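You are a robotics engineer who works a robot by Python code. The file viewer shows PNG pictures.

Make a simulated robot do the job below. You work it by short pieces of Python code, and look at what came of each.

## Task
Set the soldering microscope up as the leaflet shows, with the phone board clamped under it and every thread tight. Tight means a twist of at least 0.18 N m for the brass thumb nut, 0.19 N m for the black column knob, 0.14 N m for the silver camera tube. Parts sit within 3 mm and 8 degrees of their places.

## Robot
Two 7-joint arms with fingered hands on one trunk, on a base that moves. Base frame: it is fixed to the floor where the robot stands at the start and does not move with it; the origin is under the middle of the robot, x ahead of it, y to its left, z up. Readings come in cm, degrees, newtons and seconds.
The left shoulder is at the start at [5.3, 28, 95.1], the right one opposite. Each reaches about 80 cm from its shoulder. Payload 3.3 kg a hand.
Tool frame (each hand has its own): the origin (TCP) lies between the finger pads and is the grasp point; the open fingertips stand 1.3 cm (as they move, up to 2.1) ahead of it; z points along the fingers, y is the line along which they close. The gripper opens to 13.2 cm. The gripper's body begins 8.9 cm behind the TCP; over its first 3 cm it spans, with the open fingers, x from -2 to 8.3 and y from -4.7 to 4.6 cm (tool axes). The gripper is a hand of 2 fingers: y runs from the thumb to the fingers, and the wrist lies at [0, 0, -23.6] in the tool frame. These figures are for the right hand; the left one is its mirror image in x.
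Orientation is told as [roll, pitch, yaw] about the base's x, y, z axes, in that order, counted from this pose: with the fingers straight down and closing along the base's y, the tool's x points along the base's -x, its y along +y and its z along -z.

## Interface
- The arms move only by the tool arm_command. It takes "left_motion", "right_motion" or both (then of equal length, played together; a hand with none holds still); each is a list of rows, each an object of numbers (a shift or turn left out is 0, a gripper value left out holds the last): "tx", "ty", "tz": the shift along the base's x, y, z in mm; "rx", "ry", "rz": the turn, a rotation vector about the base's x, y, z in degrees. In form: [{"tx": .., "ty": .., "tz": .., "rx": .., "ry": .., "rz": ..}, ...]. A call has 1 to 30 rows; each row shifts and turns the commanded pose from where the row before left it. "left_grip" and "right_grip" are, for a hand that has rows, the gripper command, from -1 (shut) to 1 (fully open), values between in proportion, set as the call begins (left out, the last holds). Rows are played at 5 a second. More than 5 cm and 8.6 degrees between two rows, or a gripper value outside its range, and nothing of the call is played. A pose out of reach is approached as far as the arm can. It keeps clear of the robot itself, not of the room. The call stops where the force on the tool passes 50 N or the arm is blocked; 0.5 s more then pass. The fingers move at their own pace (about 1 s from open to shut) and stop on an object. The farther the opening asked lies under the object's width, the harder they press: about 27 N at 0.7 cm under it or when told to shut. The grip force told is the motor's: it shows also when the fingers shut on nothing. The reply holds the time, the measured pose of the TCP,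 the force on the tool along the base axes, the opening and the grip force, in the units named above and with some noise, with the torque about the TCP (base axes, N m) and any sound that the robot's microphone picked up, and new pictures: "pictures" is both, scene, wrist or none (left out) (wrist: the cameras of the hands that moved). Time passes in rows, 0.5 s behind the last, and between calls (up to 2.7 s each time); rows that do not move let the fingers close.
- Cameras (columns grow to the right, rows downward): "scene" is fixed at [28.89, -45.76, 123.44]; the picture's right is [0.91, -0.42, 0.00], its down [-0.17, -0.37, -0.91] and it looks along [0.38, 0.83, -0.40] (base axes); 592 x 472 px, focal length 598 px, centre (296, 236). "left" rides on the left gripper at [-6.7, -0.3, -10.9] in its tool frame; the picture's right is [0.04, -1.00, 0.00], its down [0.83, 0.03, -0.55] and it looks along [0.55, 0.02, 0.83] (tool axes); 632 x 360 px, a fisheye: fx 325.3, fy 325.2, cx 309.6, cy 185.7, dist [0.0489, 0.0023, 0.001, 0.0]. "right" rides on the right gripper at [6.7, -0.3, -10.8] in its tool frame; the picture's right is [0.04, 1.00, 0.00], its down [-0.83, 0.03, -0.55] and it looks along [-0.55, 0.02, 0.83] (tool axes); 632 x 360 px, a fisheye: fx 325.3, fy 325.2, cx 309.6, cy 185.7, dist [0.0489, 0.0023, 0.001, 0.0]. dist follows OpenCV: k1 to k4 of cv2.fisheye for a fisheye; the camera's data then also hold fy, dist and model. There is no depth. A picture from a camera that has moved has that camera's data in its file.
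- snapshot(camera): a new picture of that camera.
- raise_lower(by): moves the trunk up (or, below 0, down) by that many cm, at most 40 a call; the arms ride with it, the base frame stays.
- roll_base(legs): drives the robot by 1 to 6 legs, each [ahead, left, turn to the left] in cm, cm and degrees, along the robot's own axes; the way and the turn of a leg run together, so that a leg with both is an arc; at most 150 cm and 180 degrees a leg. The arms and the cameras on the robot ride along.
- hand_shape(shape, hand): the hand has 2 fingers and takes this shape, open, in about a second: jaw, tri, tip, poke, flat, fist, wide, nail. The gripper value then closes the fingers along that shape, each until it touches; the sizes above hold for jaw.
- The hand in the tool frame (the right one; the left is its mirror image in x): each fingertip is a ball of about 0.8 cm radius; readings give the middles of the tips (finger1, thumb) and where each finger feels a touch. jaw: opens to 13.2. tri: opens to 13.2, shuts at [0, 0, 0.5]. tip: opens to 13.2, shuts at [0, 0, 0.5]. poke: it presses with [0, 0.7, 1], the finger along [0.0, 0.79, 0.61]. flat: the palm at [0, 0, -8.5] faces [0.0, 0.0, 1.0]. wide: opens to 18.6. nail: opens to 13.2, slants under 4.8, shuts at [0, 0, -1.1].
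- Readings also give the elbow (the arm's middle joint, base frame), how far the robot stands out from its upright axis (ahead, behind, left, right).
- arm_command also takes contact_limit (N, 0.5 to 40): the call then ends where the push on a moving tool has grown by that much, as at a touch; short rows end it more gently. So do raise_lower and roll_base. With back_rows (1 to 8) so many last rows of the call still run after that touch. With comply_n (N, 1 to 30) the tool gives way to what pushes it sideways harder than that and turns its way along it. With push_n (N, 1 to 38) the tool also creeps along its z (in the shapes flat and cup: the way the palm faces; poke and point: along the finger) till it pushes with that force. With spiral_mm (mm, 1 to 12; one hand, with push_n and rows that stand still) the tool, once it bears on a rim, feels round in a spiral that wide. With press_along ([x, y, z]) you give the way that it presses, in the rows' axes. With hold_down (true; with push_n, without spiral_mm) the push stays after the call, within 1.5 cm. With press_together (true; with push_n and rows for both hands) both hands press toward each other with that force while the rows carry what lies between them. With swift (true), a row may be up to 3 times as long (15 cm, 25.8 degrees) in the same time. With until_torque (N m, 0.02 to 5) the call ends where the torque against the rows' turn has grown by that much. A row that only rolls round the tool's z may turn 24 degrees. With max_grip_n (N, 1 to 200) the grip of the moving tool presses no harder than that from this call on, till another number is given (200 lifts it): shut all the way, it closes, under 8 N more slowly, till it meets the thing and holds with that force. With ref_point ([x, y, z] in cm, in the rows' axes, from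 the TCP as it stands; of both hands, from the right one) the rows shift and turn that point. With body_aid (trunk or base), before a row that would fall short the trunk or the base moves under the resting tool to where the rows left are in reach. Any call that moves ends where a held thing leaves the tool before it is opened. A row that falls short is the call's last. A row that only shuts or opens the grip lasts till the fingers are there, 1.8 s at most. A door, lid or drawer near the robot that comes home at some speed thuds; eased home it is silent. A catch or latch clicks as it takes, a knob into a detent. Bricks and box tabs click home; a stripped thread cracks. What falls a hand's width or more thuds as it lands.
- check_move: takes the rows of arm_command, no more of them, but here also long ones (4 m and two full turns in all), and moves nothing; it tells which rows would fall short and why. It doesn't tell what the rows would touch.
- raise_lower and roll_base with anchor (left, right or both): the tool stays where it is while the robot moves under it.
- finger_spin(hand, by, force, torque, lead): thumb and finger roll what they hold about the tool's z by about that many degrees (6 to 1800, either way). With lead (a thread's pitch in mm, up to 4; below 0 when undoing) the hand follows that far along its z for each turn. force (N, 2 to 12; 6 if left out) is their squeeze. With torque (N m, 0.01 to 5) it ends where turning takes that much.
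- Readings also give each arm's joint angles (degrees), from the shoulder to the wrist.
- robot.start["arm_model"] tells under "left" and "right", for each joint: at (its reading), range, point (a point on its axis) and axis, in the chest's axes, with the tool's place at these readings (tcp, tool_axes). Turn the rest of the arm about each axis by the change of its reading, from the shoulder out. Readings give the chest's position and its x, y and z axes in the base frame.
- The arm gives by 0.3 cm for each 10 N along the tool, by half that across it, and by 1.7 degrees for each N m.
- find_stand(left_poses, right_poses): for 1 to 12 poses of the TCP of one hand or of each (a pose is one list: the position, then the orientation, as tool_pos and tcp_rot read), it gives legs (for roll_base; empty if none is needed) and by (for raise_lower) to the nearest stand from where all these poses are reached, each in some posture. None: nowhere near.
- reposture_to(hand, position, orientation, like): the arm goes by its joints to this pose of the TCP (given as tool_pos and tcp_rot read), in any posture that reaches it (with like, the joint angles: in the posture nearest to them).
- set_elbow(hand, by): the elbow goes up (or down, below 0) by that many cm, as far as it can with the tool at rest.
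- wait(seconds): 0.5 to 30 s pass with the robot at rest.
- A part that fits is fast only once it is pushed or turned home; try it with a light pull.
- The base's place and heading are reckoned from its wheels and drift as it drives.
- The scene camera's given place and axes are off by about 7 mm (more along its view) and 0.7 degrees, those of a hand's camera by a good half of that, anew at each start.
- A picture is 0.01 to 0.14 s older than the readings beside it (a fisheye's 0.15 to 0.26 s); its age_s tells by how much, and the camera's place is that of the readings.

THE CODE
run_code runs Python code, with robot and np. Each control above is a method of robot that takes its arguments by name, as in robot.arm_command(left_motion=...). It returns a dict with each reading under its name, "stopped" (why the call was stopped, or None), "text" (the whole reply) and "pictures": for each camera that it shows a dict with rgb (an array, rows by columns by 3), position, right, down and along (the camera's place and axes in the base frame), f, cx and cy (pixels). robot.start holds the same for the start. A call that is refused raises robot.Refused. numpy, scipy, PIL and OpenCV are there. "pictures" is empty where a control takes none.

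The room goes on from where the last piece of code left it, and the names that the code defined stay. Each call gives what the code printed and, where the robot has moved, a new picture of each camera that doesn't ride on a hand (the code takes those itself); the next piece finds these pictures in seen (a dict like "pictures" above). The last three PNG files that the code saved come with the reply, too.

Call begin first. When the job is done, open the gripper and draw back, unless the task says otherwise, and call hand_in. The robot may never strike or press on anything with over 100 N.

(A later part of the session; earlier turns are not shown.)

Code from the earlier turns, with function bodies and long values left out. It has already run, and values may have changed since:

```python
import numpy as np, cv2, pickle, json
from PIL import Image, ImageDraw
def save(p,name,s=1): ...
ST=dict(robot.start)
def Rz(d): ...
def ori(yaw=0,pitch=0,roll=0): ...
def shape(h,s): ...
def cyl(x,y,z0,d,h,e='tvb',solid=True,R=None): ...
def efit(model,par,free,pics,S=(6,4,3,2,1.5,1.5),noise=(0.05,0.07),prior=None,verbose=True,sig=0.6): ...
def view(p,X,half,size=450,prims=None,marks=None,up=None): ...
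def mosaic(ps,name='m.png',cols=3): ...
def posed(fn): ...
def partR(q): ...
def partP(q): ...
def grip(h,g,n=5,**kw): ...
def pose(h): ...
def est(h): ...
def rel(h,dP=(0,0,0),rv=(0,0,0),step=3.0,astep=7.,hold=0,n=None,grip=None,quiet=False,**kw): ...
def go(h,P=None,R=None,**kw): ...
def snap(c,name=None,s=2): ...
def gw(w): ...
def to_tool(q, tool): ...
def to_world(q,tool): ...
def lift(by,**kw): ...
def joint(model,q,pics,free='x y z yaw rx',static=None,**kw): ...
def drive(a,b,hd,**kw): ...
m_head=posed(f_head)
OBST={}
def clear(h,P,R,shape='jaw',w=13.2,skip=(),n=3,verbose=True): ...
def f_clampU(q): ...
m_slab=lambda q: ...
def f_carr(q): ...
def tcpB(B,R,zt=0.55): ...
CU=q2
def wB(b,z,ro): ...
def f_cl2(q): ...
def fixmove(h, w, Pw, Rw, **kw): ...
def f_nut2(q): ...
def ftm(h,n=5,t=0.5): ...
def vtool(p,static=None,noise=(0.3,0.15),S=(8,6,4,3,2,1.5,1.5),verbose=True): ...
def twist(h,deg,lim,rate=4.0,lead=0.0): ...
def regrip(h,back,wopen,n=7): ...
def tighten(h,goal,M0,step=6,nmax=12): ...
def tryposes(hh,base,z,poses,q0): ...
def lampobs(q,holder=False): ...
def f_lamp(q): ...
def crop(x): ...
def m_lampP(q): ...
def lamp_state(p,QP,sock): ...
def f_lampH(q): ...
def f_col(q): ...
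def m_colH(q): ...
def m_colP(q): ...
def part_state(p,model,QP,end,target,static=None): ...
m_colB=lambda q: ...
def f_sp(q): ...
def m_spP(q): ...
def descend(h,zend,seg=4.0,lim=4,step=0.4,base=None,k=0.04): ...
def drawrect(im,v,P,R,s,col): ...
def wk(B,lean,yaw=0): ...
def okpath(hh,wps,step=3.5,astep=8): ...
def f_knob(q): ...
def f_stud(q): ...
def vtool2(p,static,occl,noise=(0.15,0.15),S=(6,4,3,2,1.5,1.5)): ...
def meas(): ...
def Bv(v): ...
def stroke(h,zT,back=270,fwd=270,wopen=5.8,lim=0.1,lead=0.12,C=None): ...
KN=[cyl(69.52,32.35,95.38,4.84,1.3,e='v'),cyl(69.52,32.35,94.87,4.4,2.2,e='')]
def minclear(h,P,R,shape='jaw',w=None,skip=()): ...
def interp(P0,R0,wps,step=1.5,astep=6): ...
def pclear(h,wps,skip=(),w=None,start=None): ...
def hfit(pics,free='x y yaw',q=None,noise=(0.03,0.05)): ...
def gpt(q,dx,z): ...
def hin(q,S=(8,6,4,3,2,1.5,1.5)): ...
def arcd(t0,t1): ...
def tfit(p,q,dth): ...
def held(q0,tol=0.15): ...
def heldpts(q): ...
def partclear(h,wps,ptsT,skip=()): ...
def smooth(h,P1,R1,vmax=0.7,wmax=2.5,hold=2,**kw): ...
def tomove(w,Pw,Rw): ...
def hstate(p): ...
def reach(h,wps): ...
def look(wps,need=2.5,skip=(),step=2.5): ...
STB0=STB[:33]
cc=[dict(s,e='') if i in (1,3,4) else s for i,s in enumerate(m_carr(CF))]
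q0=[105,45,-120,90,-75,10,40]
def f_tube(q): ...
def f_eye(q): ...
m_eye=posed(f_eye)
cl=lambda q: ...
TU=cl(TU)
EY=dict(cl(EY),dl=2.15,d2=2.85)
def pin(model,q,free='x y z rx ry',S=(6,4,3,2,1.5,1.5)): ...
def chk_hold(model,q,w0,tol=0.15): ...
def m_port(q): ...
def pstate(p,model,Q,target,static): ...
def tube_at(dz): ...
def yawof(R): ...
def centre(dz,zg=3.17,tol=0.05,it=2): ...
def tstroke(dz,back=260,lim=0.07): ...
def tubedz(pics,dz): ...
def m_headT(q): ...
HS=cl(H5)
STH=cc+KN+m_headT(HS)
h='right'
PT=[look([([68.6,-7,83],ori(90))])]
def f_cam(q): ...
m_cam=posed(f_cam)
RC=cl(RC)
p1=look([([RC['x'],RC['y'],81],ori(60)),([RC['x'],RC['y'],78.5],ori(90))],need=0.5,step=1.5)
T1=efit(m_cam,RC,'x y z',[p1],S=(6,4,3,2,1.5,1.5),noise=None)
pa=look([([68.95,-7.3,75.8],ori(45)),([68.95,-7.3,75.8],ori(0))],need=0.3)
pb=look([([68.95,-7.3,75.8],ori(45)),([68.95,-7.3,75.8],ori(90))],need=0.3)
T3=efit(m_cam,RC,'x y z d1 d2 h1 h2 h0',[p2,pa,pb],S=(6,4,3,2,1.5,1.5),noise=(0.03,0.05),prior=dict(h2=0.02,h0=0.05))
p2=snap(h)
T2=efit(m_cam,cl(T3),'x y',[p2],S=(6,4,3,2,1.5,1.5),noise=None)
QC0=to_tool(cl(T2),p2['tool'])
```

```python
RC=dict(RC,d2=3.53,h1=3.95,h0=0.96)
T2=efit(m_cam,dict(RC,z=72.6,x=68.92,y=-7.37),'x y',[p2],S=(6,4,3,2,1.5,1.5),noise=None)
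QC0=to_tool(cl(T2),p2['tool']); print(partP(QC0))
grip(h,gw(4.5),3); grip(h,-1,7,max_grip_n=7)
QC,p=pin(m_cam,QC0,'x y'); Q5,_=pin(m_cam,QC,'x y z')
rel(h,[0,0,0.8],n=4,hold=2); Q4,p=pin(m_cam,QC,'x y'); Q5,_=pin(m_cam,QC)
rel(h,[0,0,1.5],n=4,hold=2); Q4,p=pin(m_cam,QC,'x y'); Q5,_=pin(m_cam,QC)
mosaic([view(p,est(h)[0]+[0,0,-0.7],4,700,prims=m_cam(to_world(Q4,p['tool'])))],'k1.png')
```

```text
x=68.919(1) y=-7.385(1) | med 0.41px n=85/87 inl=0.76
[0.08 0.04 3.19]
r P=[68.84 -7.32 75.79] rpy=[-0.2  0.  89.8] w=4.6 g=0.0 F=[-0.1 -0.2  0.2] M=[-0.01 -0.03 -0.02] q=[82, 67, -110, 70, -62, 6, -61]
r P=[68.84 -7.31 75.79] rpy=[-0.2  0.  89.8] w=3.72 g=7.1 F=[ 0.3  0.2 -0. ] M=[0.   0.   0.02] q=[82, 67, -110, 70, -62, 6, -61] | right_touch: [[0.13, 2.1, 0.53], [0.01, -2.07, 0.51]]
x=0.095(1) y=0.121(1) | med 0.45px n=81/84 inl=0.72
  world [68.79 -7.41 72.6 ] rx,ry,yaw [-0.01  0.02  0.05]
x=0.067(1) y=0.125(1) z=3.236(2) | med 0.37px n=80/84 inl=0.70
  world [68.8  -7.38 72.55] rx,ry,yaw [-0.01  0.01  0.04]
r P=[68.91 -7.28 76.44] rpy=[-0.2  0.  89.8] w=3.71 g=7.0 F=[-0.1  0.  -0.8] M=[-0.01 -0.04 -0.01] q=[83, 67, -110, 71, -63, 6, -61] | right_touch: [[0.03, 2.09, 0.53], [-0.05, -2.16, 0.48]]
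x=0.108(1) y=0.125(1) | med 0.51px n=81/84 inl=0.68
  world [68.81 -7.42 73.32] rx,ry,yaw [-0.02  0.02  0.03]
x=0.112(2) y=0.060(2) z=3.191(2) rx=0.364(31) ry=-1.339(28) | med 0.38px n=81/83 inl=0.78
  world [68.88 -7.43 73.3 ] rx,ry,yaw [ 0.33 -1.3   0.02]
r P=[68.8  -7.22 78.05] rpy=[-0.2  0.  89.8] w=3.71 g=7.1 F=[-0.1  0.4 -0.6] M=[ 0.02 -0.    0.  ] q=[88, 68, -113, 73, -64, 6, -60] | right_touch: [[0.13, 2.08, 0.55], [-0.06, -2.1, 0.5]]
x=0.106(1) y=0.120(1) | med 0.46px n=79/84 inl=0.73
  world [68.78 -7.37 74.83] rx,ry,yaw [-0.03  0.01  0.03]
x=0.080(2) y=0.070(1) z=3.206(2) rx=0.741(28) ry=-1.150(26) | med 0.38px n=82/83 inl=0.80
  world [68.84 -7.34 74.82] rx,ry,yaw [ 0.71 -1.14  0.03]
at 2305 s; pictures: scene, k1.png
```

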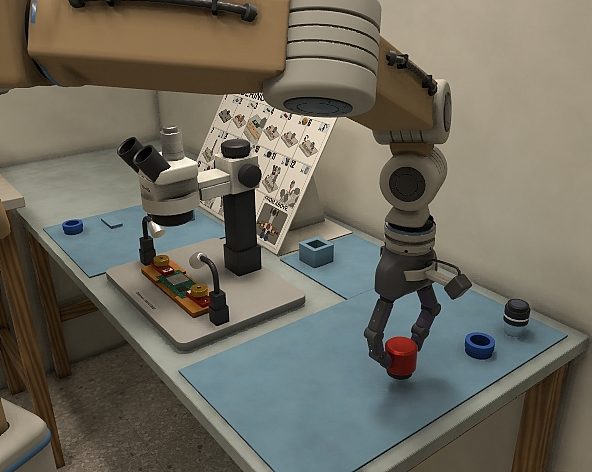

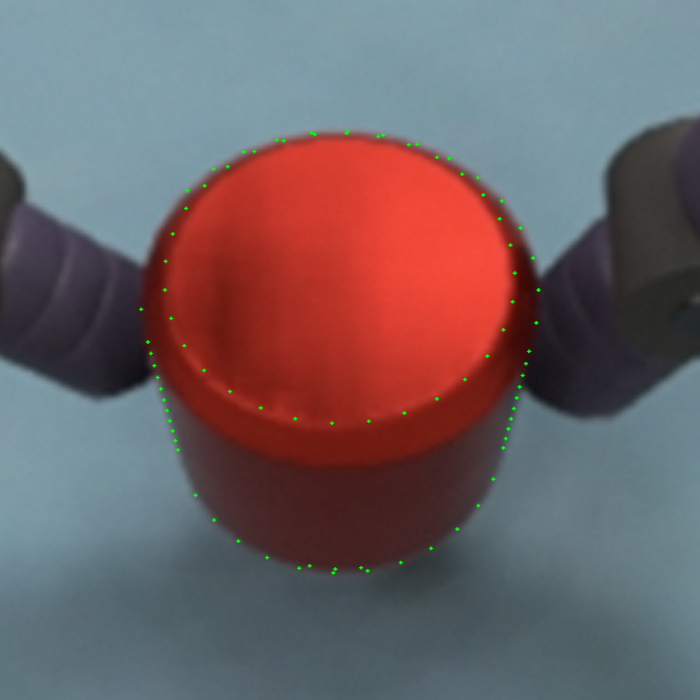

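```python
OBST.pop('red',None); QC=dict(cl(QC),x=0.09,y=0.10,z=3.2)
def chk_hold2(model,q,w0,tol=0.15):
    q2,p=pin(model,q,'x y'); d=np.linalg.norm(partP(q2)-partP(q))
    assert abs(ST[h+'_gripper_width']-w0)<0.4 and d<tol,('moved',d); return q2,p
smooth(h,[68.5,-6.5,83],ori(90),vmax=0.9); _,p=chk_hold2(m_cam,QC,3.72)
assert reach(h,[([62,9,90],ori(90))])
smooth(h,[62,9,90],ori(90),vmax=1.3); _,p=chk_hold2(m_cam,QC,3.72)
lift(18,contact_limit=15); _,p=chk_hold2(m_cam,QC,3.72)
RH=partR(HS); AX=RH[:,2]; TT=partP(HS)+RH@[HS['xp'],0,HS['hp']+HS['dz']+TU['h2']]; print(TT,AX)
wps=[([60,22,108],ori(90)),([58.15,32.4,107.5],ori(90))]
assert reach(h,wps); pclear(h,wps)
for P_,R_ in wps: smooth(h,P_,R_,vmax=1.2); _,p=chk_hold2(m_cam,QC,3.72)
w,pp=pstate(p,m_cam,QC,TT,STH)
save(p,'k0.png',2)
```

```text
r P=[68.42 -6.66 83.1 ] rpy=[-0.2  0.  89.8] w=3.71 g=6.9 F=[ 0.1 -0.1 -0.9] M=[-0.03  0.01  0.03] q=[96, 72, -110, 80, -75, 4, -58] | right_touch: [[0.04, 2.11, 0.45], [0.05, -2.15, 0.57]]
x=0.107(1) y=0.121(1) | med 0.39px n=81/84 inl=0.72
  world [68.37 -6.68 79.85] rx,ry,yaw [-0.03  0.08  0.12]
r P=[61.87  9.23 89.97] rpy=[ 0.4 -0.3 90.3] w=3.71 g=7.0 F=[-0.1 -0.6 -0.8] M=[ 0.02 -0.01  0.01] q=[115, 59, -119, 113, -77, 8, -15] | right_touch: [[0.18, 2.1, 0.56], [-0.03, -2.16, 0.54]]
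x=0.108(1) y=0.120(1) | med 0.38px n=78/84 inl=0.76
  world [61.85  8.98 86.78] rx,ry,yaw [0.11 0.35 0.37]
l P=[ 35.56  63.94 116.99] rpy=[  -0.2    0.2 -156.9] w=11.59 g=0.1 F=[-0.1  0.1 -0.3] M=[-0.04  0.02  0.01] q=[117, 33, -98, 124, -84, 22, 90] | right_touch: [[0.21, 2.12, 0.51], [0.01, -2.16, 0.42]]
r P=[ 61.86   9.03 108.05] rpy=[ 0.4 -0.3 90.3] w=3.71 g=7.2 F=[ 0.3 -1.  -1.3] M=[-0.05 -0.02  0.01] q=[105, 60, -106, 111, -84, 6, -16]
chest [ 15.35  31.1  136.91] [-65.3, 10.8]
x=0.133(1) y=0.114(1) | med 0.40px n=79/84 inl=0.71
  world [ 61.76   8.94 104.86] rx,ry,yaw [0.27 0.57 0.53]
[ 58.14  32.35 101.38] [-0.01  0.    1.  ]
min clear (5.0, 'head', [0, -3, 0]) at [ 58.2  32.4 107.5]
r P=[ 60.03  22.   107.77] rpy=[-0.1  0.2 90.1] w=3.71 g=7.1 F=[-0.   0.  -0.7] M=[-0.02  0.    0.02] q=[108, 34, -115, 108, -72, 10, 5] | right_touch: [[0.08, 2.08, 0.52], [0.02, -2.13, 0.56]]
x=0.117(1) y=0.119(1) | med 0.40px n=75/84 inl=0.88
  world [ 59.92  21.88 104.69] rx,ry,yaw [-0.13  0.13  0.29]
r P=[ 58.1   32.59 107.62] rpy=[-0.4  0.1 89.8] w=3.71 g=7.2 F=[ 0.  -0.2 -0.9] M=[-0.02 -0.    0.02] q=[106, 15, -112, 94, -71, 13, 12] | right_touch: [[0.12, 2.12, 0.55], [0.03, -2.09, 0.45]]
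x=0.152(1) y=0.116(1) | med 0.37px n=77/84 inl=0.75
  world [ 58.05  32.31 104.36] rx,ry,yaw [-0.06 -0.03  0.11]
 | med 0.43px n=388/442 inl=0.72
vis-read [ 0.18 -0.02  0.25] [ 0.27  0.19 -0.12] | end-target [0.15 0.02 3.28] axis [-0. -0.  1.]
at 2333 s; pictures: scene, k0.png
```

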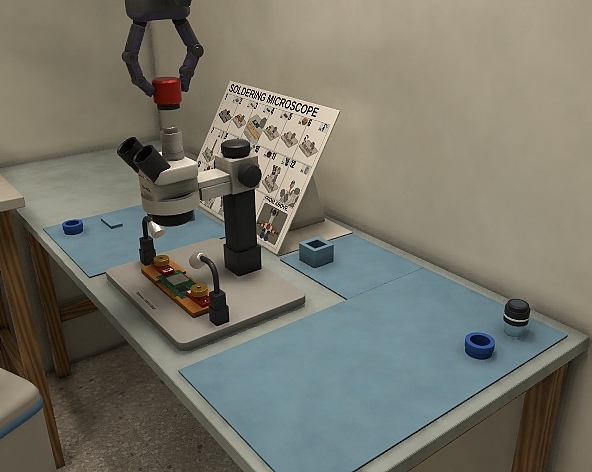

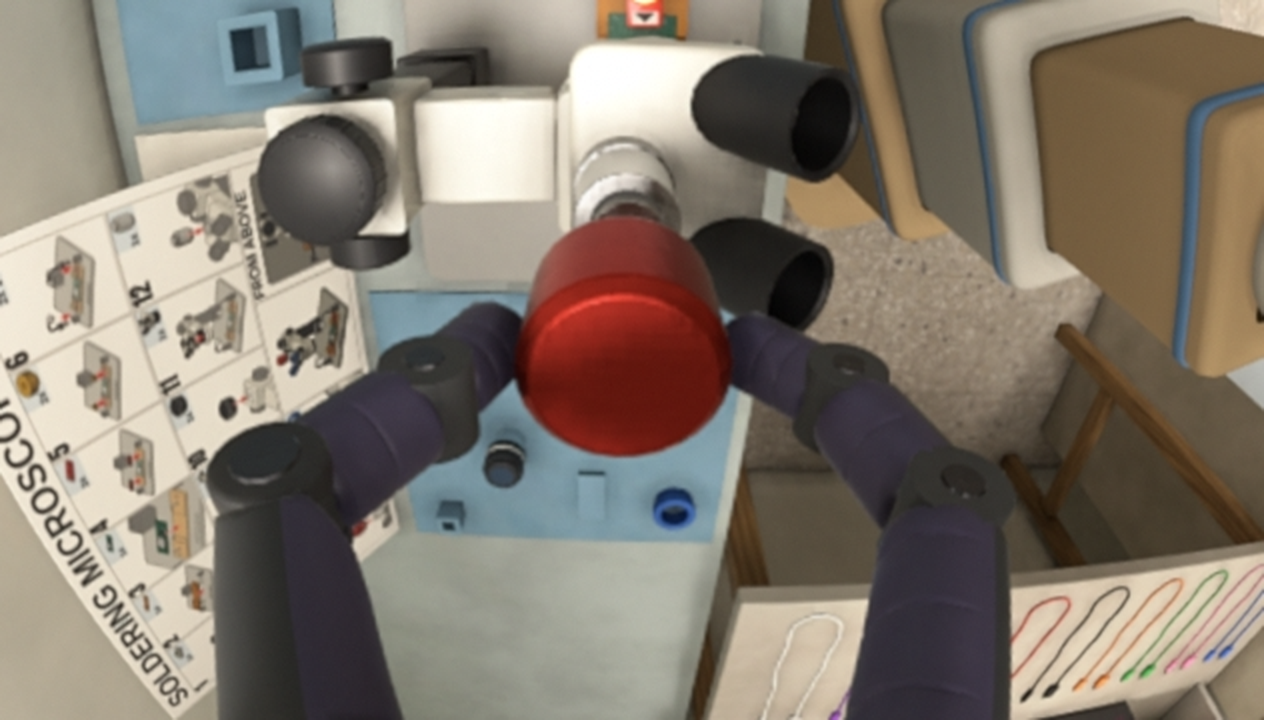

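```python
Q5,p=pin(m_cam,QC); QC=dict(QC,x=0.13,y=0.10)
w,pp=pstate(p,m_cam,QC,TT,STH)
P1,R1=tomove(w,TT+AX*0.5,RH@Rz(w['yaw'])); smooth(h,P1,R1,vmax=0.4,hold=3)
Q5,p=pin(m_cam,QC); Q4,_=pin(m_cam,QC,'x y'); w,pp=pstate(p,m_cam,QC,TT,STH)
mosaic([view(pp,TT+[0,0,0],5,700,prims=STH+m_cam(w))],'k1.png')
sc=snap('scene'); Image.fromarray(sc['rgb'][80:170,125:215]).resize((900,900),Image.BICUBIC).save('k0.png')
```

```text
x=0.103(2) y=0.120(2) z=3.212(2) rx=0.750(24) ry=0.132(28) | med 0.29px n=76/82 inl=0.87
  world [ 58.06  32.36 104.36] rx,ry,yaw [0.68 0.04 0.07]
 | med 0.43px n=390/435 inl=0.71
vis-read [ 0.18 -0.02  0.26] [ 0.27  0.22 -0.12] | end-target [ 0.15 -0.02  3.29] axis [-0. -0.  1.]
r P=[ 57.99  32.36 104.84] rpy=[-0.7  0.4 90.2] w=3.71 g=7.0 F=[ 0.2 -0.1 -0.8] M=[-0.01 -0.01  0.  ] q=[102, 14, -114, 94, -69, 10, 12] | right_touch: [[0.08, 2.12, 0.52], [0.02, -2.14, 0.5]]
x=0.187(2) y=0.122(1) z=3.175(2) rx=-0.337(23) ry=0.082(27) | med 0.24px n=79/84 inl=0.85
  world [ 57.92  32.22 101.64] rx,ry,yaw [-0.7  -0.6   0.56]
x=0.148(1) y=0.116(1) | med 0.34px n=78/84 inl=0.85
  world [ 57.94  32.25 101.62] rx,ry,yaw [-0.38 -0.64  0.52]
 | med 0.37px n=338/377 inl=0.71
vis-read [0.03 0.05 0.19] [ 0.12  0.   -0.09] | end-target [-0.11 -0.07  0.44] axis [-0.01  0.01  1.  ]
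at 2336 s; pictures: scene, k1.png, k0.png
```

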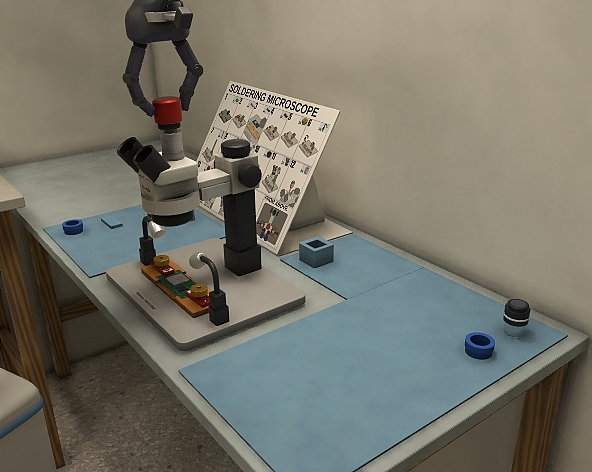

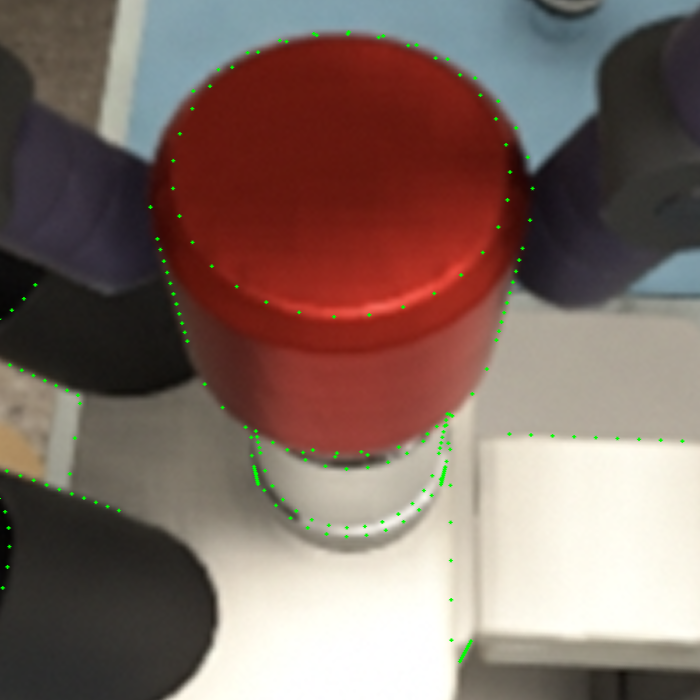

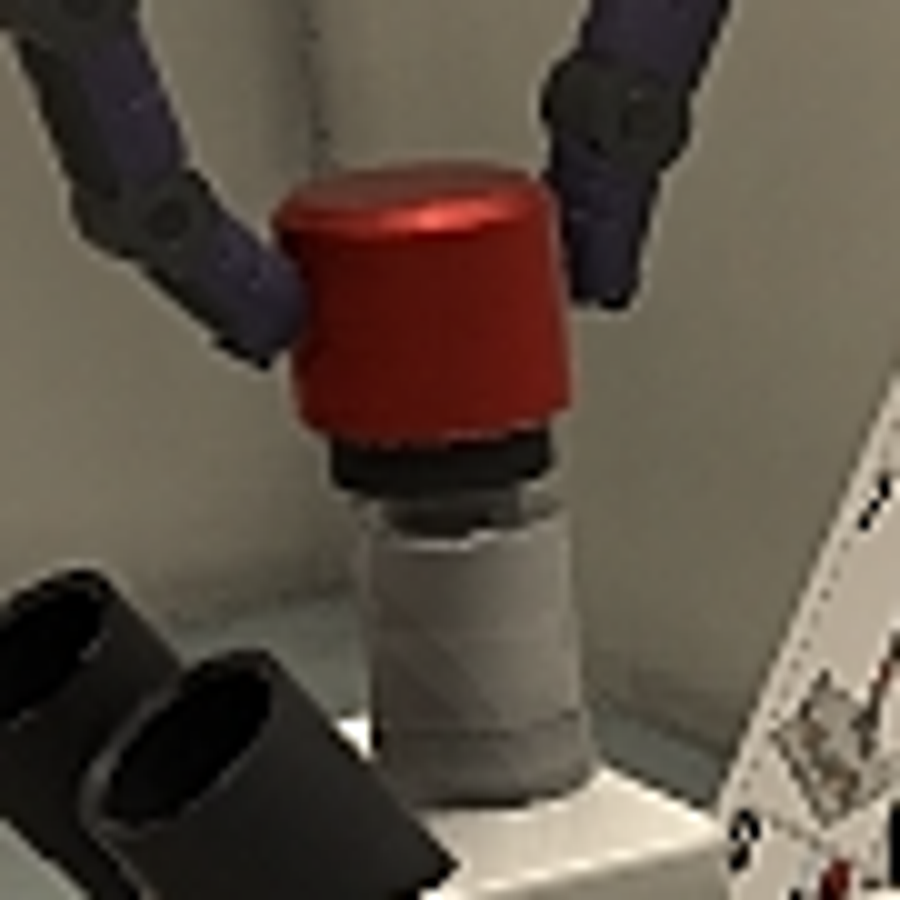

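```python
rel(h,[0.17,0.06,-0.15],n=2,hold=2)
p=snap(h); w,pp=pstate(p,m_cam,QC,TT,STH)
d=partP(w)-TT; e=-(d-AX*(d@AX))
if np.abs(e).max()>0.06: rel(h,e*0.8,n=1,hold=2)
r=rel(h,-AX*1.3,n=13,contact_limit=2)
r=rel(h,n=1,hold=2)
Q4,p=pin(m_cam,QC,'x y'); w,pp=pstate(p,m_cam,QC,TT,STH)
sc=snap('scene'); Image.fromarray(sc['rgb'][80:170,125:215]).resize((900,900),Image.BICUBIC).save('k0.png')
```

```text
r P=[ 58.1   32.38 104.84] rpy=[-0.6  0.4 90.2] w=3.71 g=7.0 F=[-0.4  0.  -0.7] M=[-0.   -0.01  0.03] q=[102, 14, -114, 93, -69, 10, 11] | right_touch: [[0.09, 2.19, 0.48], [0.09, -2.05, 0.48]]
 | med 0.37px n=336/377 inl=0.74
vis-read [0.08 0.06 0.2 ] [ 0.21  0.08 -0.07] | end-target [ 0.09 -0.02  0.38] axis [-0.01  0.    1.  ]
r P=[ 58.08  32.34 104.82] rpy=[-0.7  0.4 90.2] w=3.71 g=7.0 F=[-0.1 -0.3 -0.2] M=[-0.02  0.05  0.01] q=[102, 14, -114, 93, -69, 10, 12] | right_touch: [[0.07, 2.07, 0.5], [-0.02, -2.06, 0.53]]
r P=[ 58.02  32.31 104.12] rpy=[-0.6  0.4 90.2] w=3.71 g=6.5 F=[-1.3 -0.2 -0.3] M=[0.   0.01 0.04] q=[102, 14, -114, 93, -68, 9, 11] STOP:stopped in row 8 (right hand): the force on the tool changed by as much as was asked; the commanded pose now lies on the row's line, as far along as the tool got | right_touch: [[0.14, 2.1, 0.53], [-0.03, -1.98, 0.5]] / stopped in row 8 (right hand): the force on the tool changed by as much as was asked; the commanded pose now lies on the row's line, as far along as the tool got
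r P=[ 58.01  32.36 104.11] rpy=[-0.7  0.4 90.2] w=3.71 g=6.8 F=[-0.4 -0.7 -0.1] M=[-0.03 -0.    0.  ] q=[102, 14, -114, 93, -68, 9, 11] | right_touch: [[0.08, 2.15, 0.51], [-0.01, -2.0, 0.52]]
x=0.150(1) y=0.128(1) | med 0.36px n=79/84 inl=0.80
  world [ 57.96  32.17 100.91] rx,ry,yaw [-0.42 -0.48  0.41]
 | med 0.41px n=323/361 inl=0.70
vis-read [0.13 0.   0.25] [ 0.29  0.1  -0.06] | end-target [ 0.04 -0.09 -0.22] axis [-0.01  0.    1.  ]
at 2340 s; pictures: scene, k0.png
```

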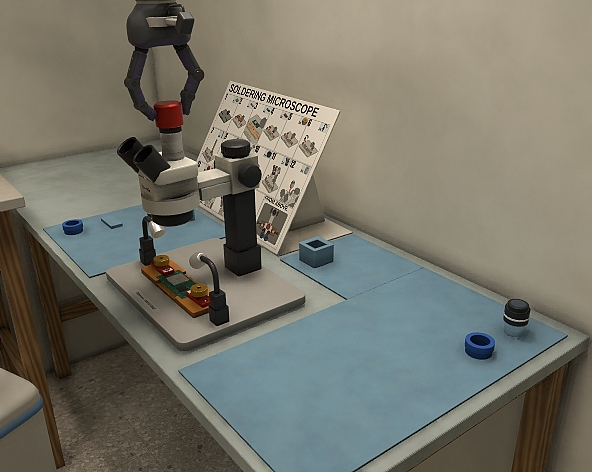

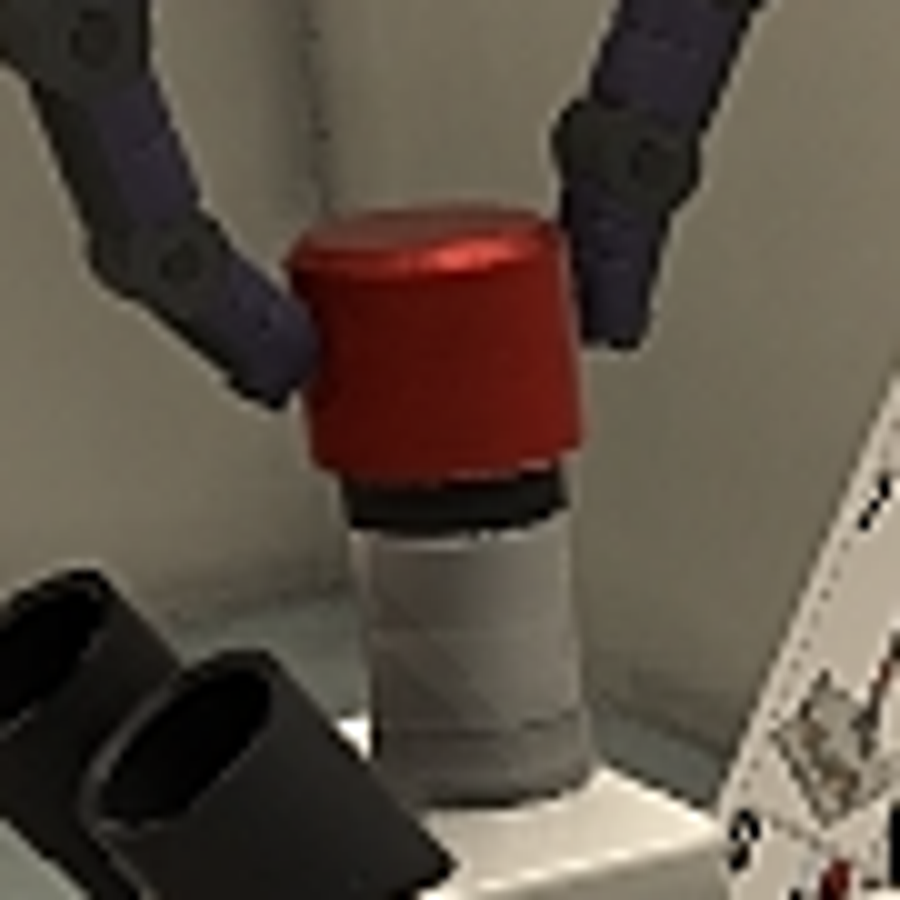

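```python
for i in range(6):
    rel(h,-AX*0.1,n=1,hold=2,quiet=True); F,M,_=ftm(h,2); print(pose(h)[0],F.round(1))
    if F[2]>3: break
Q4,p=pin(m_cam,QC,'x y'); w,pp=pstate(p,m_cam,QC,TT,STH)
sc=snap('scene'); Image.fromarray(sc['rgb'][80:170,125:215]).resize((900,900),Image.BICUBIC).save('k0.png')
```

```text
[ 58.    32.37 104.11] [ 0.1 -1.   0.3]
[ 58.05  32.42 104.13] [-0.4 -2.   2.6]
[ 58.11  32.38 103.98] [-0.7 -1.9  4.8]
x=0.129(1) y=0.146(1) | med 0.53px n=75/82 inl=0.65
  world [ 57.98  32.22 100.74] rx,ry,yaw [-0.38 -0.52  0.41]
 | med 0.39px n=320/358 inl=0.68
vis-read [ 0.08 -0.    0.25] [0.27 0.11 0.  ] | end-target [ 0.01 -0.14 -0.34] axis [-0.01  0.    1.  ]
at 2346 s; pictures: scene, k0.png
```

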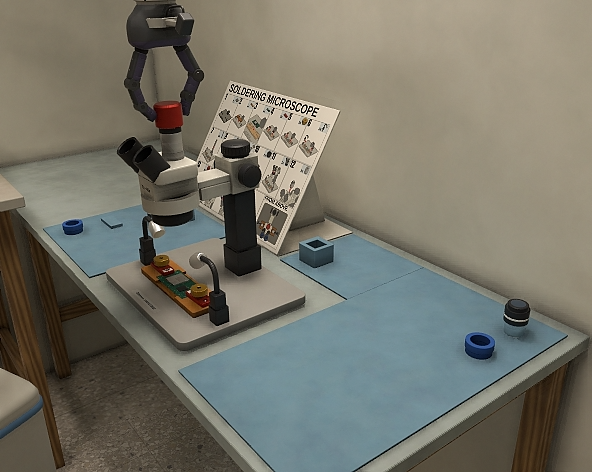

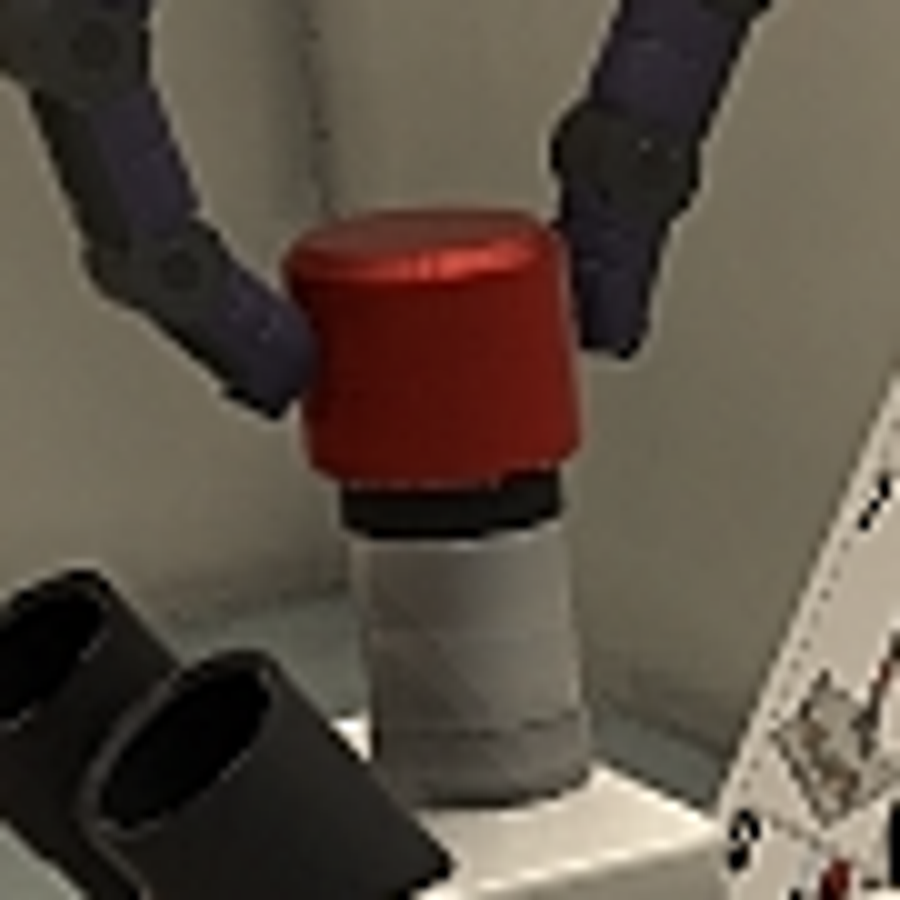

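```python
rel(h,[-0.04,-0.12,0],n=1,hold=2)
for i in range(6):
    F,M,_=ftm(h,2); print(pose(h)[0],F.round(1))
    if F[2]>3 and np.abs(F[:2]).max()<1: break
    rel(h,np.r_[np.clip(F[:2]*0.04,-0.08,0.08),-0.08*(F[2]<3)],n=1,hold=2,quiet=True)
Q4,p=pin(m_cam,QC,'x y'); w,pp=pstate(p,m_cam,QC,TT,STH)
sc=snap('scene'); Image.fromarray(sc['rgb'][80:170,125:215]).resize((900,900),Image.BICUBIC).save('k0.png')
```

```text
r P=[ 58.11  32.36 103.96] rpy=[-0.8  0.2 90.2] w=3.73 g=7.0 F=[-1.1 -1.2  5.3] M=[-0.01  0.   -0.02] q=[101, 14, -114, 93, -68, 9, 11] | right_touch: [[0.18, 2.27, 0.58], [0.05, -2.01, 0.48]]
[ 58.11  32.35 103.96] [-0.8 -1.3  5.6]
[ 58.1   32.33 103.96] [-0.5 -0.8  6. ]
x=0.104(1) y=0.140(1) | med 0.54px n=74/82 inl=0.62
  world [ 57.98  32.17 100.76] rx,ry,yaw [-0.28 -0.58  0.4 ]
 | med 0.44px n=326/358 inl=0.67
vis-read [ 0.07 -0.03  0.24] [0.23 0.11 0.  ] | end-target [ 0.   -0.16 -0.35] axis [-0.01  0.    1.  ]
at 2349 s; pictures: scene, k0.png
```

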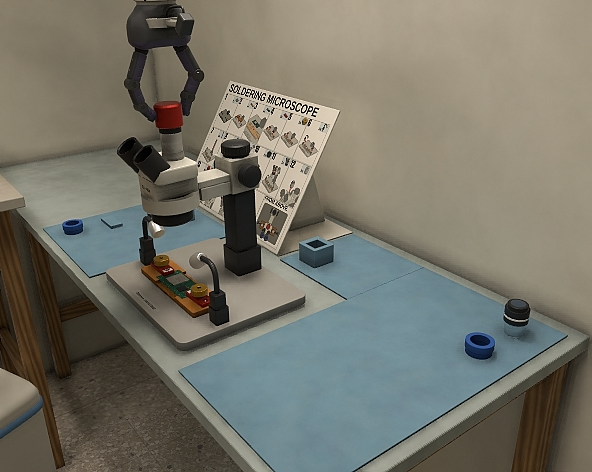

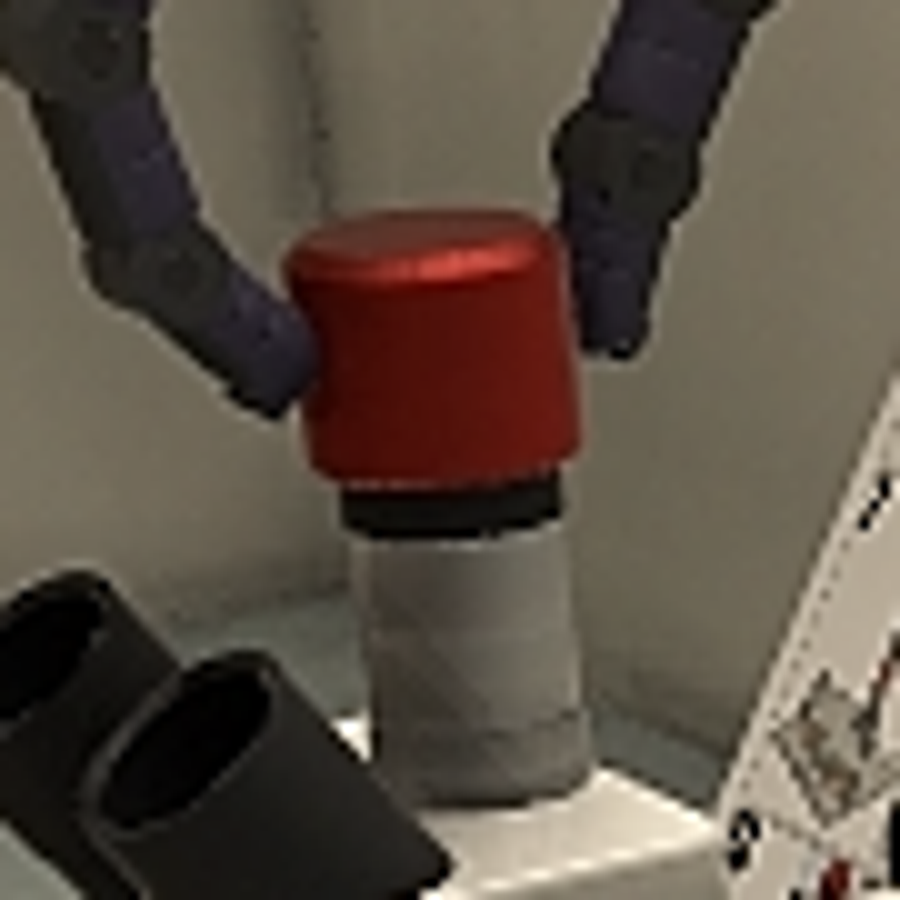

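```python
rel(h,AX*0.12,n=1,hold=1)
grip(h,gw(6.0),5)
CS=dict(RC,x=TT[0],y=TT[1],z=TT[2]-0.4,rx=HS['rx'],ry=HS['ry'],yaw=0); OBST['red']=m_cam(CS)
rel(h,[0,0,5.5],step=1.0,hold=2)
PC_=[snap(h)]
for wps in ([([59,24,109],ori(90,0,15)),([60,22,102],ori(90,0,45))],[([59,24,109],ori(90,0,15)),([60,22,104],ori(90,0,35))]):
    if reach(h,wps): PC_.append(look(wps)); break
mosaic([view(p,TT,4,700) for p in PC_],'k1.png')
sc=snap('scene'); Image.fromarray(sc['rgb'][80:170,125:215]).resize((900,900),Image.BICUBIC).save('k0.png')
```

```text
r P=[ 58.04  32.37 104.08] rpy=[-0.7  0.3 90.2] w=3.73 g=6.9 F=[-0.8 -0.6  3.6] M=[0.   0.01 0.01] q=[101, 14, -114, 93, -68, 9, 11] | right_touch: [[0.14, 2.17, 0.55], [0.01, -1.97, 0.53]]
r P=[ 58.03  32.36 104.1 ] rpy=[-0.7  0.3 90.2] w=6.0 g=0.1 F=[ 0.1  0.1 -0.2] M=[ 0.04 -0.03  0.01] q=[101, 14, -114, 93, -68, 9, 11]
r P=[ 57.99  32.21 109.57] rpy=[-0.7  0.3 90.2] w=6.02 g=0.1 F=[ 0.  -0.5 -0.2] M=[ 0.01 -0.02 -0.03] q=[110, 15, -115, 96, -69, 17, 14]
min clear (3.5, 'red', [0, 4, 0]) at [ 58.2  30.9 109.5]
r P=[ 60.01  22.12 101.97] rpy=[ -0.4 -45.2  90.6] w=6.02 g=0.0 F=[-0.1  0.1 -0. ] M=[ 0.01  0.05 -0.01] q=[85, 71, -118, 110, -20, 11, -31]
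at 2357 s; pictures: scene, k1.png, k0.png
```

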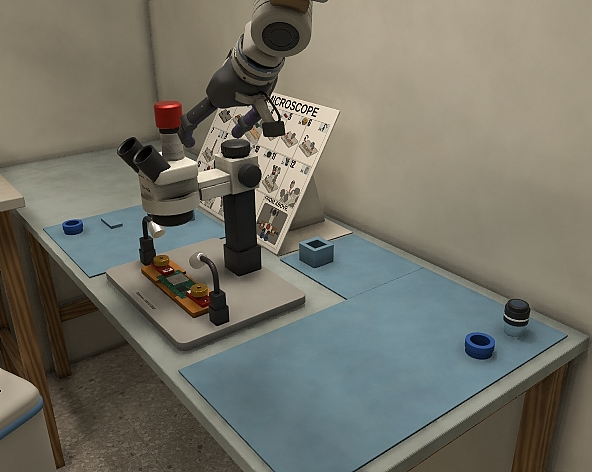

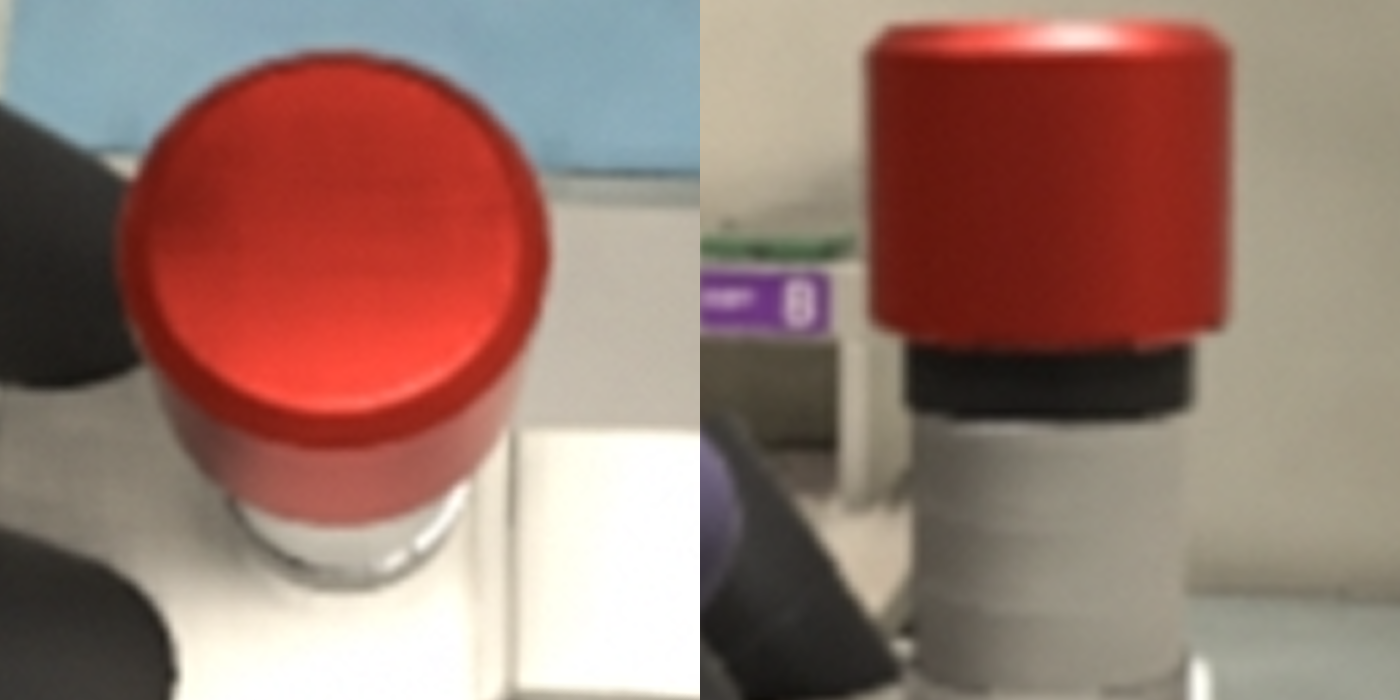

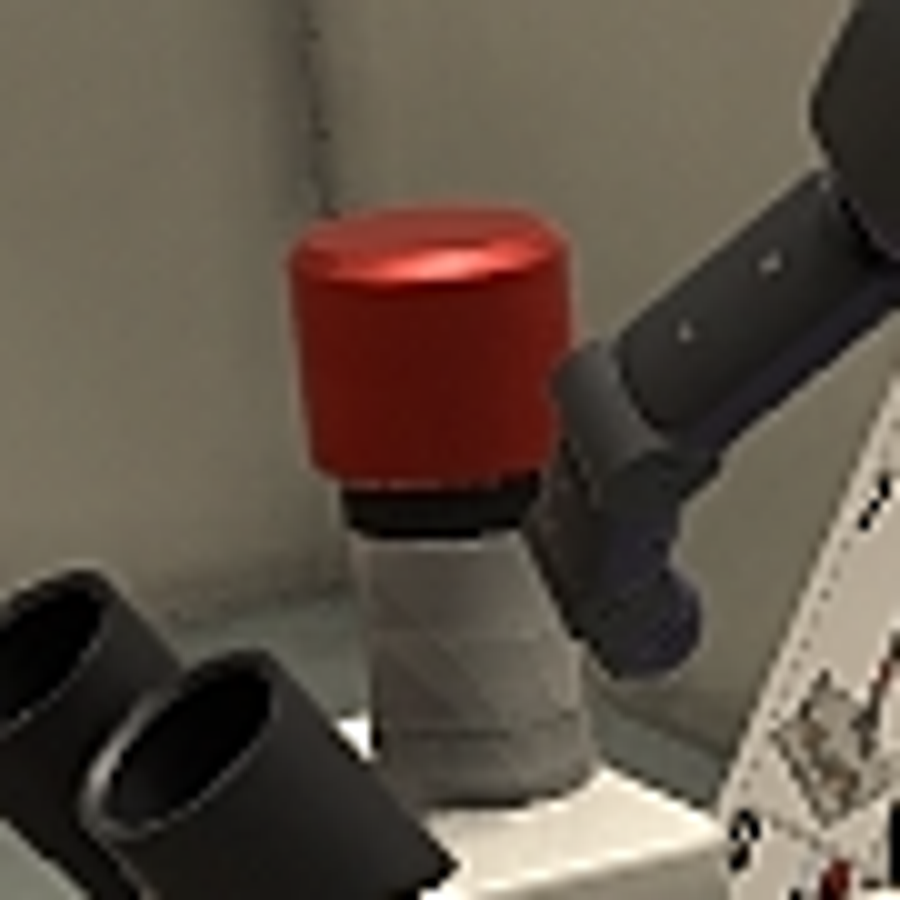

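```python
CS=cl(joint(m_cam,CS,PC_,free='x y z',static=STH,noise=(0.25,0.2))); OBST['red']=m_cam(CS); print(partP(CS)-TT)
STH=cc+KN+m_headT(HS)+m_cam(CS); STR=STH+[s for i,s in enumerate(STB0) if i in (0,1,4)]
def mouths(q):
    s=m_head(q); return [(s[i]['c'],s[i]['R'][:,2]) for i in (5,7)]
(ML,U),(MR,_)=mouths(HS); print(ML,MR,U)
Ri=ori(90,-35.5)
for base,z in [((3,30,22),132),((0,28,20),132),((5,34,15),130),((5,25,30),132)]:
    print(base,z); tryposes(h,base,z,[('v',[52,15,108],ori(90),0),('pre',MR+U*8,Ri,0),('in',MR+U*1.7,Ri,0),('cup',MR+U*4.2,Ri,0)],q0)
tryposes(h,(24,16,48),122,[('eye',[92.4,-8.8,76.3],ori(90),-60),('eye0',[92.4,-8.8,76.3],ori(0),30),('up',[88,-5,88],ori(0),30),('cup',[84,-8.7,74.2],ori(90),-60)],q0)
look([([60,20,108],ori(90,0,15)),([62,10,108],ori(90))])
```

```text
x=58.105(1) y=32.276(2) z=100.826(1) | med 0.40px n=835/913 inl=0.73
[-0.03 -0.08 -0.55]
[52.   35.2  98.92] [52.07 29.36 98.93] [-0.58 -0.01  0.81]
(3, 30, 22) 132
v [ 123   38 -127  102  -69   22   -8] 0.01 | pre [ 121   -5 -128  121  -69  -14   53] 0.02 | in [ 108    0 -130  110  -70  -23   41] 0.02 | cup [ 114   -2 -130  115  -70  -20   46] 0.02 | 
(0, 28, 20) 132
v [ 119   28 -128   86  -69   26  -15] 0.01 | pre [ 117   -4 -126  109  -69  -13   40] 0.02 | in [ 104    0 -125   97  -69  -22   27] 0.01 | cup [ 110   -2 -126  102  -69  -19   33] 0.01 | 
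(5, 34, 15) 130
v [ 126   34 -128  100  -69   25  -13] 0.01 | pre [ 126   -5 -125  126  -68  -14   50] 0.02 | in [ 113   -1 -128  115  -69  -23   39] 0.02 | cup [ 118   -3 -127  120  -69  -20   44] 0.02 | 
(5, 25, 30) 132
v [ 126   43 -127  115  -70   19    7] 0.01 | pre [ 123  -10 -127  122  -70   -8   64] 0.02 | in [ 110   -6 -132  112  -71  -18   55] 0.02 | cup [ 115   -8 -131  116  -71  -14   59] 0.02 | 
eye [ 65  69 -98  44 -59  16 -62] 0.01 | eye0 [ 65  69 -98  44 -59  16  28] 0.01 | up [ 104   85 -113   81  -80    3   44] 0.03 | cup [ 39  83 -77  80 -51   1 -46] 0.0 | 
min clear (6.5, 'head', [0, 4, 0]) at [ 60.   21.7 103. ]
r P=[ 61.89   9.92 107.91] rpy=[-0.4  0.  90. ] w=6.02 g=0.0 F=[-0.3 -0.2 -0.2] M=[-0.03 -0.02 -0.03] q=[114, 56, -121, 113, -75, 8, -12]
at 2360 s; pictures: scene
```

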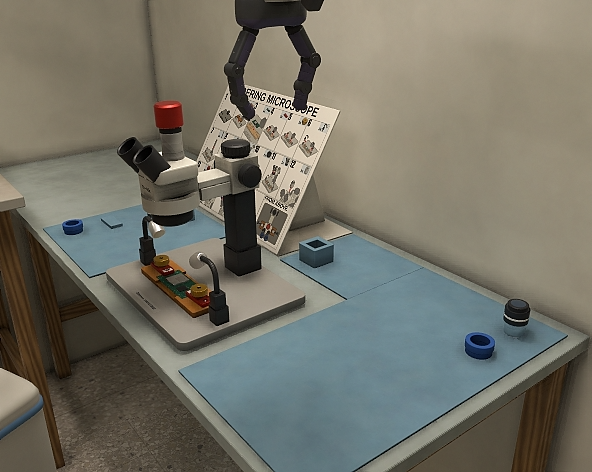

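```python
drive(24,16,48)
OBST['eye1']=m_eye(dict(EY,x=92.3,y=-8.85)); 
look([([82,0,104],ori(60))])
lift(-15)
PT=[look([([88,-7.5,84],ori(70))])]
PT.append(look([([87.5,-8.7,84],ori(10))]))
PT.append(look([([80,-8.7,84],ori(0,-15)),([77,-8.7,78.5],ori(0,-42))],need=2))
PT.append(look([([80,-8.7,84],ori(0,-15)),([87,-8.7,84],ori(-30))],need=2))
mosaic([view(p,[88,-8.7,74],7.5,700) for p in PT],'k1.png')
```

```text
l P=[ 29.01  54.68 116.94] rpy=[  -0.2    0.2 -132. ] w=11.59 g=0.0 F=[ 0.3 -0.7  0. ] M=[-0.02 -0.04 -0.03] q=[116, 33, -98, 124, -83, 21, 90]
r P=[ 75.7   16.82 107.93] rpy=[ -0.3   0.1 114.8] w=6.02 g=0.0 F=[-0.5 -0.3 -0.1] M=[0.03 0.   0.02] q=[114, 56, -121, 113, -75, 8, -12]
base [23.98 16.23 48.11] [41.7, 30.9, 47.6, 58.3]
min clear (12.2, 'wall', [0, -6, -5]) at [ 82.   0. 104.]
r P=[ 81.93  -0.01 104.  ] rpy=[-0.2  0.  60.1] w=6.02 g=0.1 F=[ 0.5  0.3 -0. ] M=[ 0.01 -0.    0.02] q=[114, 86, -122, 104, -82, -1, 5]
l P=[ 29.06  54.71 101.98] rpy=[  -0.2    0.2 -132.1] w=11.59 g=0.0 F=[-0.1  0.9  1. ] M=[-0.   -0.02  0.01] q=[117, 33, -98, 125, -83, 21, 91]
r P=[81.97  0.06 89.07] rpy=[-0.2  0.  60.1] w=6.02 g=0.1 F=[-1.4 -0.2 -0.7] M=[0.03 0.02 0.02] q=[92, 87, -98, 104, -84, -2, 5]
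chest [ 24.74  16.65 122.5 ] [-50.5, 25.6]
min clear (5.2, 'eye1', [0, -4, 0]) at [88.  -7.5 84. ]
r P=[87.86 -7.65 83.89] rpy=[ 0.3  0.1 70. ] w=6.02 g=0.1 F=[ 0.  -0.3 -0.6] M=[-0.01 -0.02  0.  ] q=[83, 87, -102, 78, -70, 4, -30]
min clear (5.1, 'eye1', [0, -4, 0]) at [87.9 -7.7 84. ]
r P=[87.43 -8.82 83.99] rpy=[0.1 0.3 9.9] w=6.02 g=0.1 F=[-0.3  0.   0. ] M=[-0.   -0.02 -0.01] q=[79, 89, -98, 79, -70, 4, 29]
min clear (4.9, 'mat', [0, 4, 0]) at [77.  -8.7 78.5]
r P=[76.86 -8.72 78.56] rpy=[  0.3 -41.9  -0.3] w=6.02 g=0.0 F=[ 0.8 -0.5  0.7] M=[-0.   -0.01  0.  ] q=[44, 77, -148, 121, 78, -58, 0]
min clear (6.0, 'mat', [0, -4, 0]) at [77.6 -8.7 79.6]
r P=[87.01 -8.76 83.91] rpy=[  0.   -0.2 -29.9] w=6.02 g=0.1 F=[ 0.  -0.2  0.1] M=[ 0.01 -0.03 -0.04] q=[64, 90, -84, 81, -70, 3, 70]
at 2379 s; pictures: scene
```

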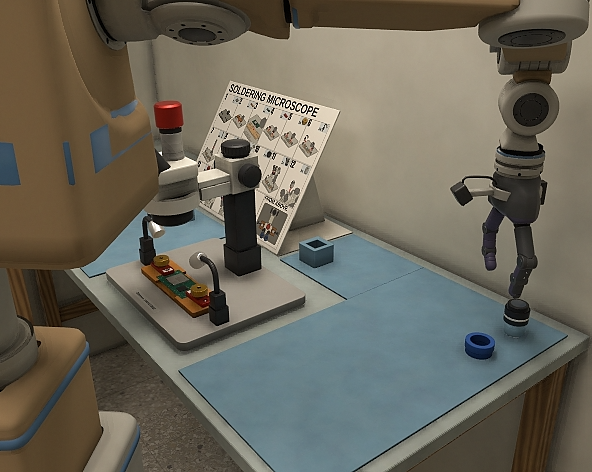

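```python
E1=efit(m_eye,dict(EY,x=92.3,y=-8.85),'x y',PT,S=(18,14,10,8,6,4,3),noise=(0.05,0.1))
E1=efit(m_eye,E1,'x y z',PT,S=(6,4,3,2,1.5,1.5),noise=(0.08,0.1))
print(CU if 'CU' in globals() else None)
mosaic([view(p,[92.3,-8.85,74.8],3.5,400,prims=m_eye(E1)) for p in E1['_pics']]+[view(p,[84,-8.7,73.3],3.2,400) for p in PT],'k0.png')
```

```text
x=92.074(3) y=-8.805(3) | med 0.61px n=507/551 inl=0.56
x=92.043(5) y=-8.808(4) z=72.360(5) | med 0.44px n=483/551 inl=0.72
{'x': 65.59340130096457, 'y': 18.04495542400872, 'z': 74.41728779592327, 'yaw': -0.8530528407528898, 'rx': 0, 'ry': 0, '_pics': [{'position': array([65.82,  3.96, 80.71]), 'right': array([-1.  , -0.04, -0.02]), 'down': array([-0.04,  0.44,  0.9 ]), 'along': array([-0.03,  0.9 , -0.44]), 'f': 325.3, 'cx': 309.6, 'cy': 185.7, 'fy': 325.2, 'dist': array([0.05, 0.  , 0.  , 0.  ]), 'model': 'fisheye', 'age_s': 0.188, 'rgb': array([[[101,  99,  87],
        [102,  98,  86],
        [103, 100,  88],
        ...,
        [138, 169, 181],
        [137, 168, 181],
        [136, 169, 181]],

       [[101,  98,  86],
        [103,  99,  88],
        [103,  99,  88],
        ...,
        [137, 168, 181],
        [138, 169, 182],
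        [138, 169, 182]],

       [[102,  99,  87],
        [102,  98,  87],
        [102,  98,  87],
        ...,
        [138, 169, 182],
        [138, 169, 182],
        [137, 168, 181]],

       ...,

       [[199, 188, 165],
        [200, 189, 166],
        [197, 186, 164],
        ...,
        [ 93,  87,  80],
        [164, 156, 145],
        [204, 195, 180]],

       [[200, 189, 166],
        [198, 187, 164],
        [199, 188, 165],
        ...,
        [ 84,  78,  71],
        [150, 142, 132],
        [203, 193, 180]],

       [[200, 189, 165],
        [199, 188, 165],
        [198, 188, 165],
        ...,
        [ 72,  67,  59],
        [130, 123, 113],
        [200, 191, 178]]], shape=(360, 632, 3), dtype=uint8), 'cam': 'right', 'pose': (array([65.46, 15.36, 74.85]), array([[ 0.  , -1.  , -0.  ],
       [-0.86, -0.  ,  0.5 ],
       [-0.5 ,  0.  , -0.86]])), 'w': 3.33, 'tips': [[-0.04, 2.58, 0.53], [-0.03, -2.44, 0.36]], 'base': [18.81, 28.79, 63.6], 'id': 188, 'tool': (array([65.55, 15.35, 74.79]), array([[ 0.  , -1.  , -0.  ],
       [-0.86, -0.  ,  0.51],
       [-0.51, -0.  , -0.86]])), 'flt': array([[[101.2 ,  98.72,  86.75],
        [102.11,  98.56,  86.7 ],
        [103.  ,  99.72,  87.72],
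        ...,
        [137.74, 168.61, 180.89],
        [137.14, 168.42, 181.14],
        [136.48, 168.86, 181.17]],

       [[101.43,  98.39,  86.54],
        [102.44,  98.67,  87.36],
        [102.91,  99.17,  87.86],
        ...,
        [137.5 , 168.47, 181.22],
        [137.69, 168.75, 181.69],
        [137.55, 168.83, 181.69]],

       [[102.  ,  98.69,  87.  ],
        [102.03,  98.17,  87.03],
        [102.51,  98.54,  87.5 ],
        ...,
        [137.58, 168.61, 181.69],
        [137.69, 168.69, 181.72],
        [137.27, 168.28, 181.28]],

       ...,

       [[198.91, 188.05, 165.05],
        [198.91, 187.94, 165.05],
        [197.67, 186.64, 164.08],
        ...,
        [ 99.59,  93.76,  86.13],
        [158.16, 150.28, 139.34],
        [196.86, 187.76, 173.87]],

       [[199.6 , 188.6 , 165.46],
        [198.72, 187.75, 164.75],
        [198.22, 187.36, 164.47],
        ...,
        [ 91.38,  85.68,  78.17],
        [146.97, 139.18, 128.98],
        [193.34, 183.99, 171.21]],

       [[199.8 , 188.8 , 165.11],
        [198.91, 188.05, 164.91],
        [197.95, 187.63, 164.63],
        ...,
        [ 82.67,  77.52,  69.49],
        [134.72, 127.55, 117.41],
        [188.92, 180.09, 167.61]]], shape=(360, 632, 3), dtype=float32)}]}
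at 2379 s; pictures: k0.png
```

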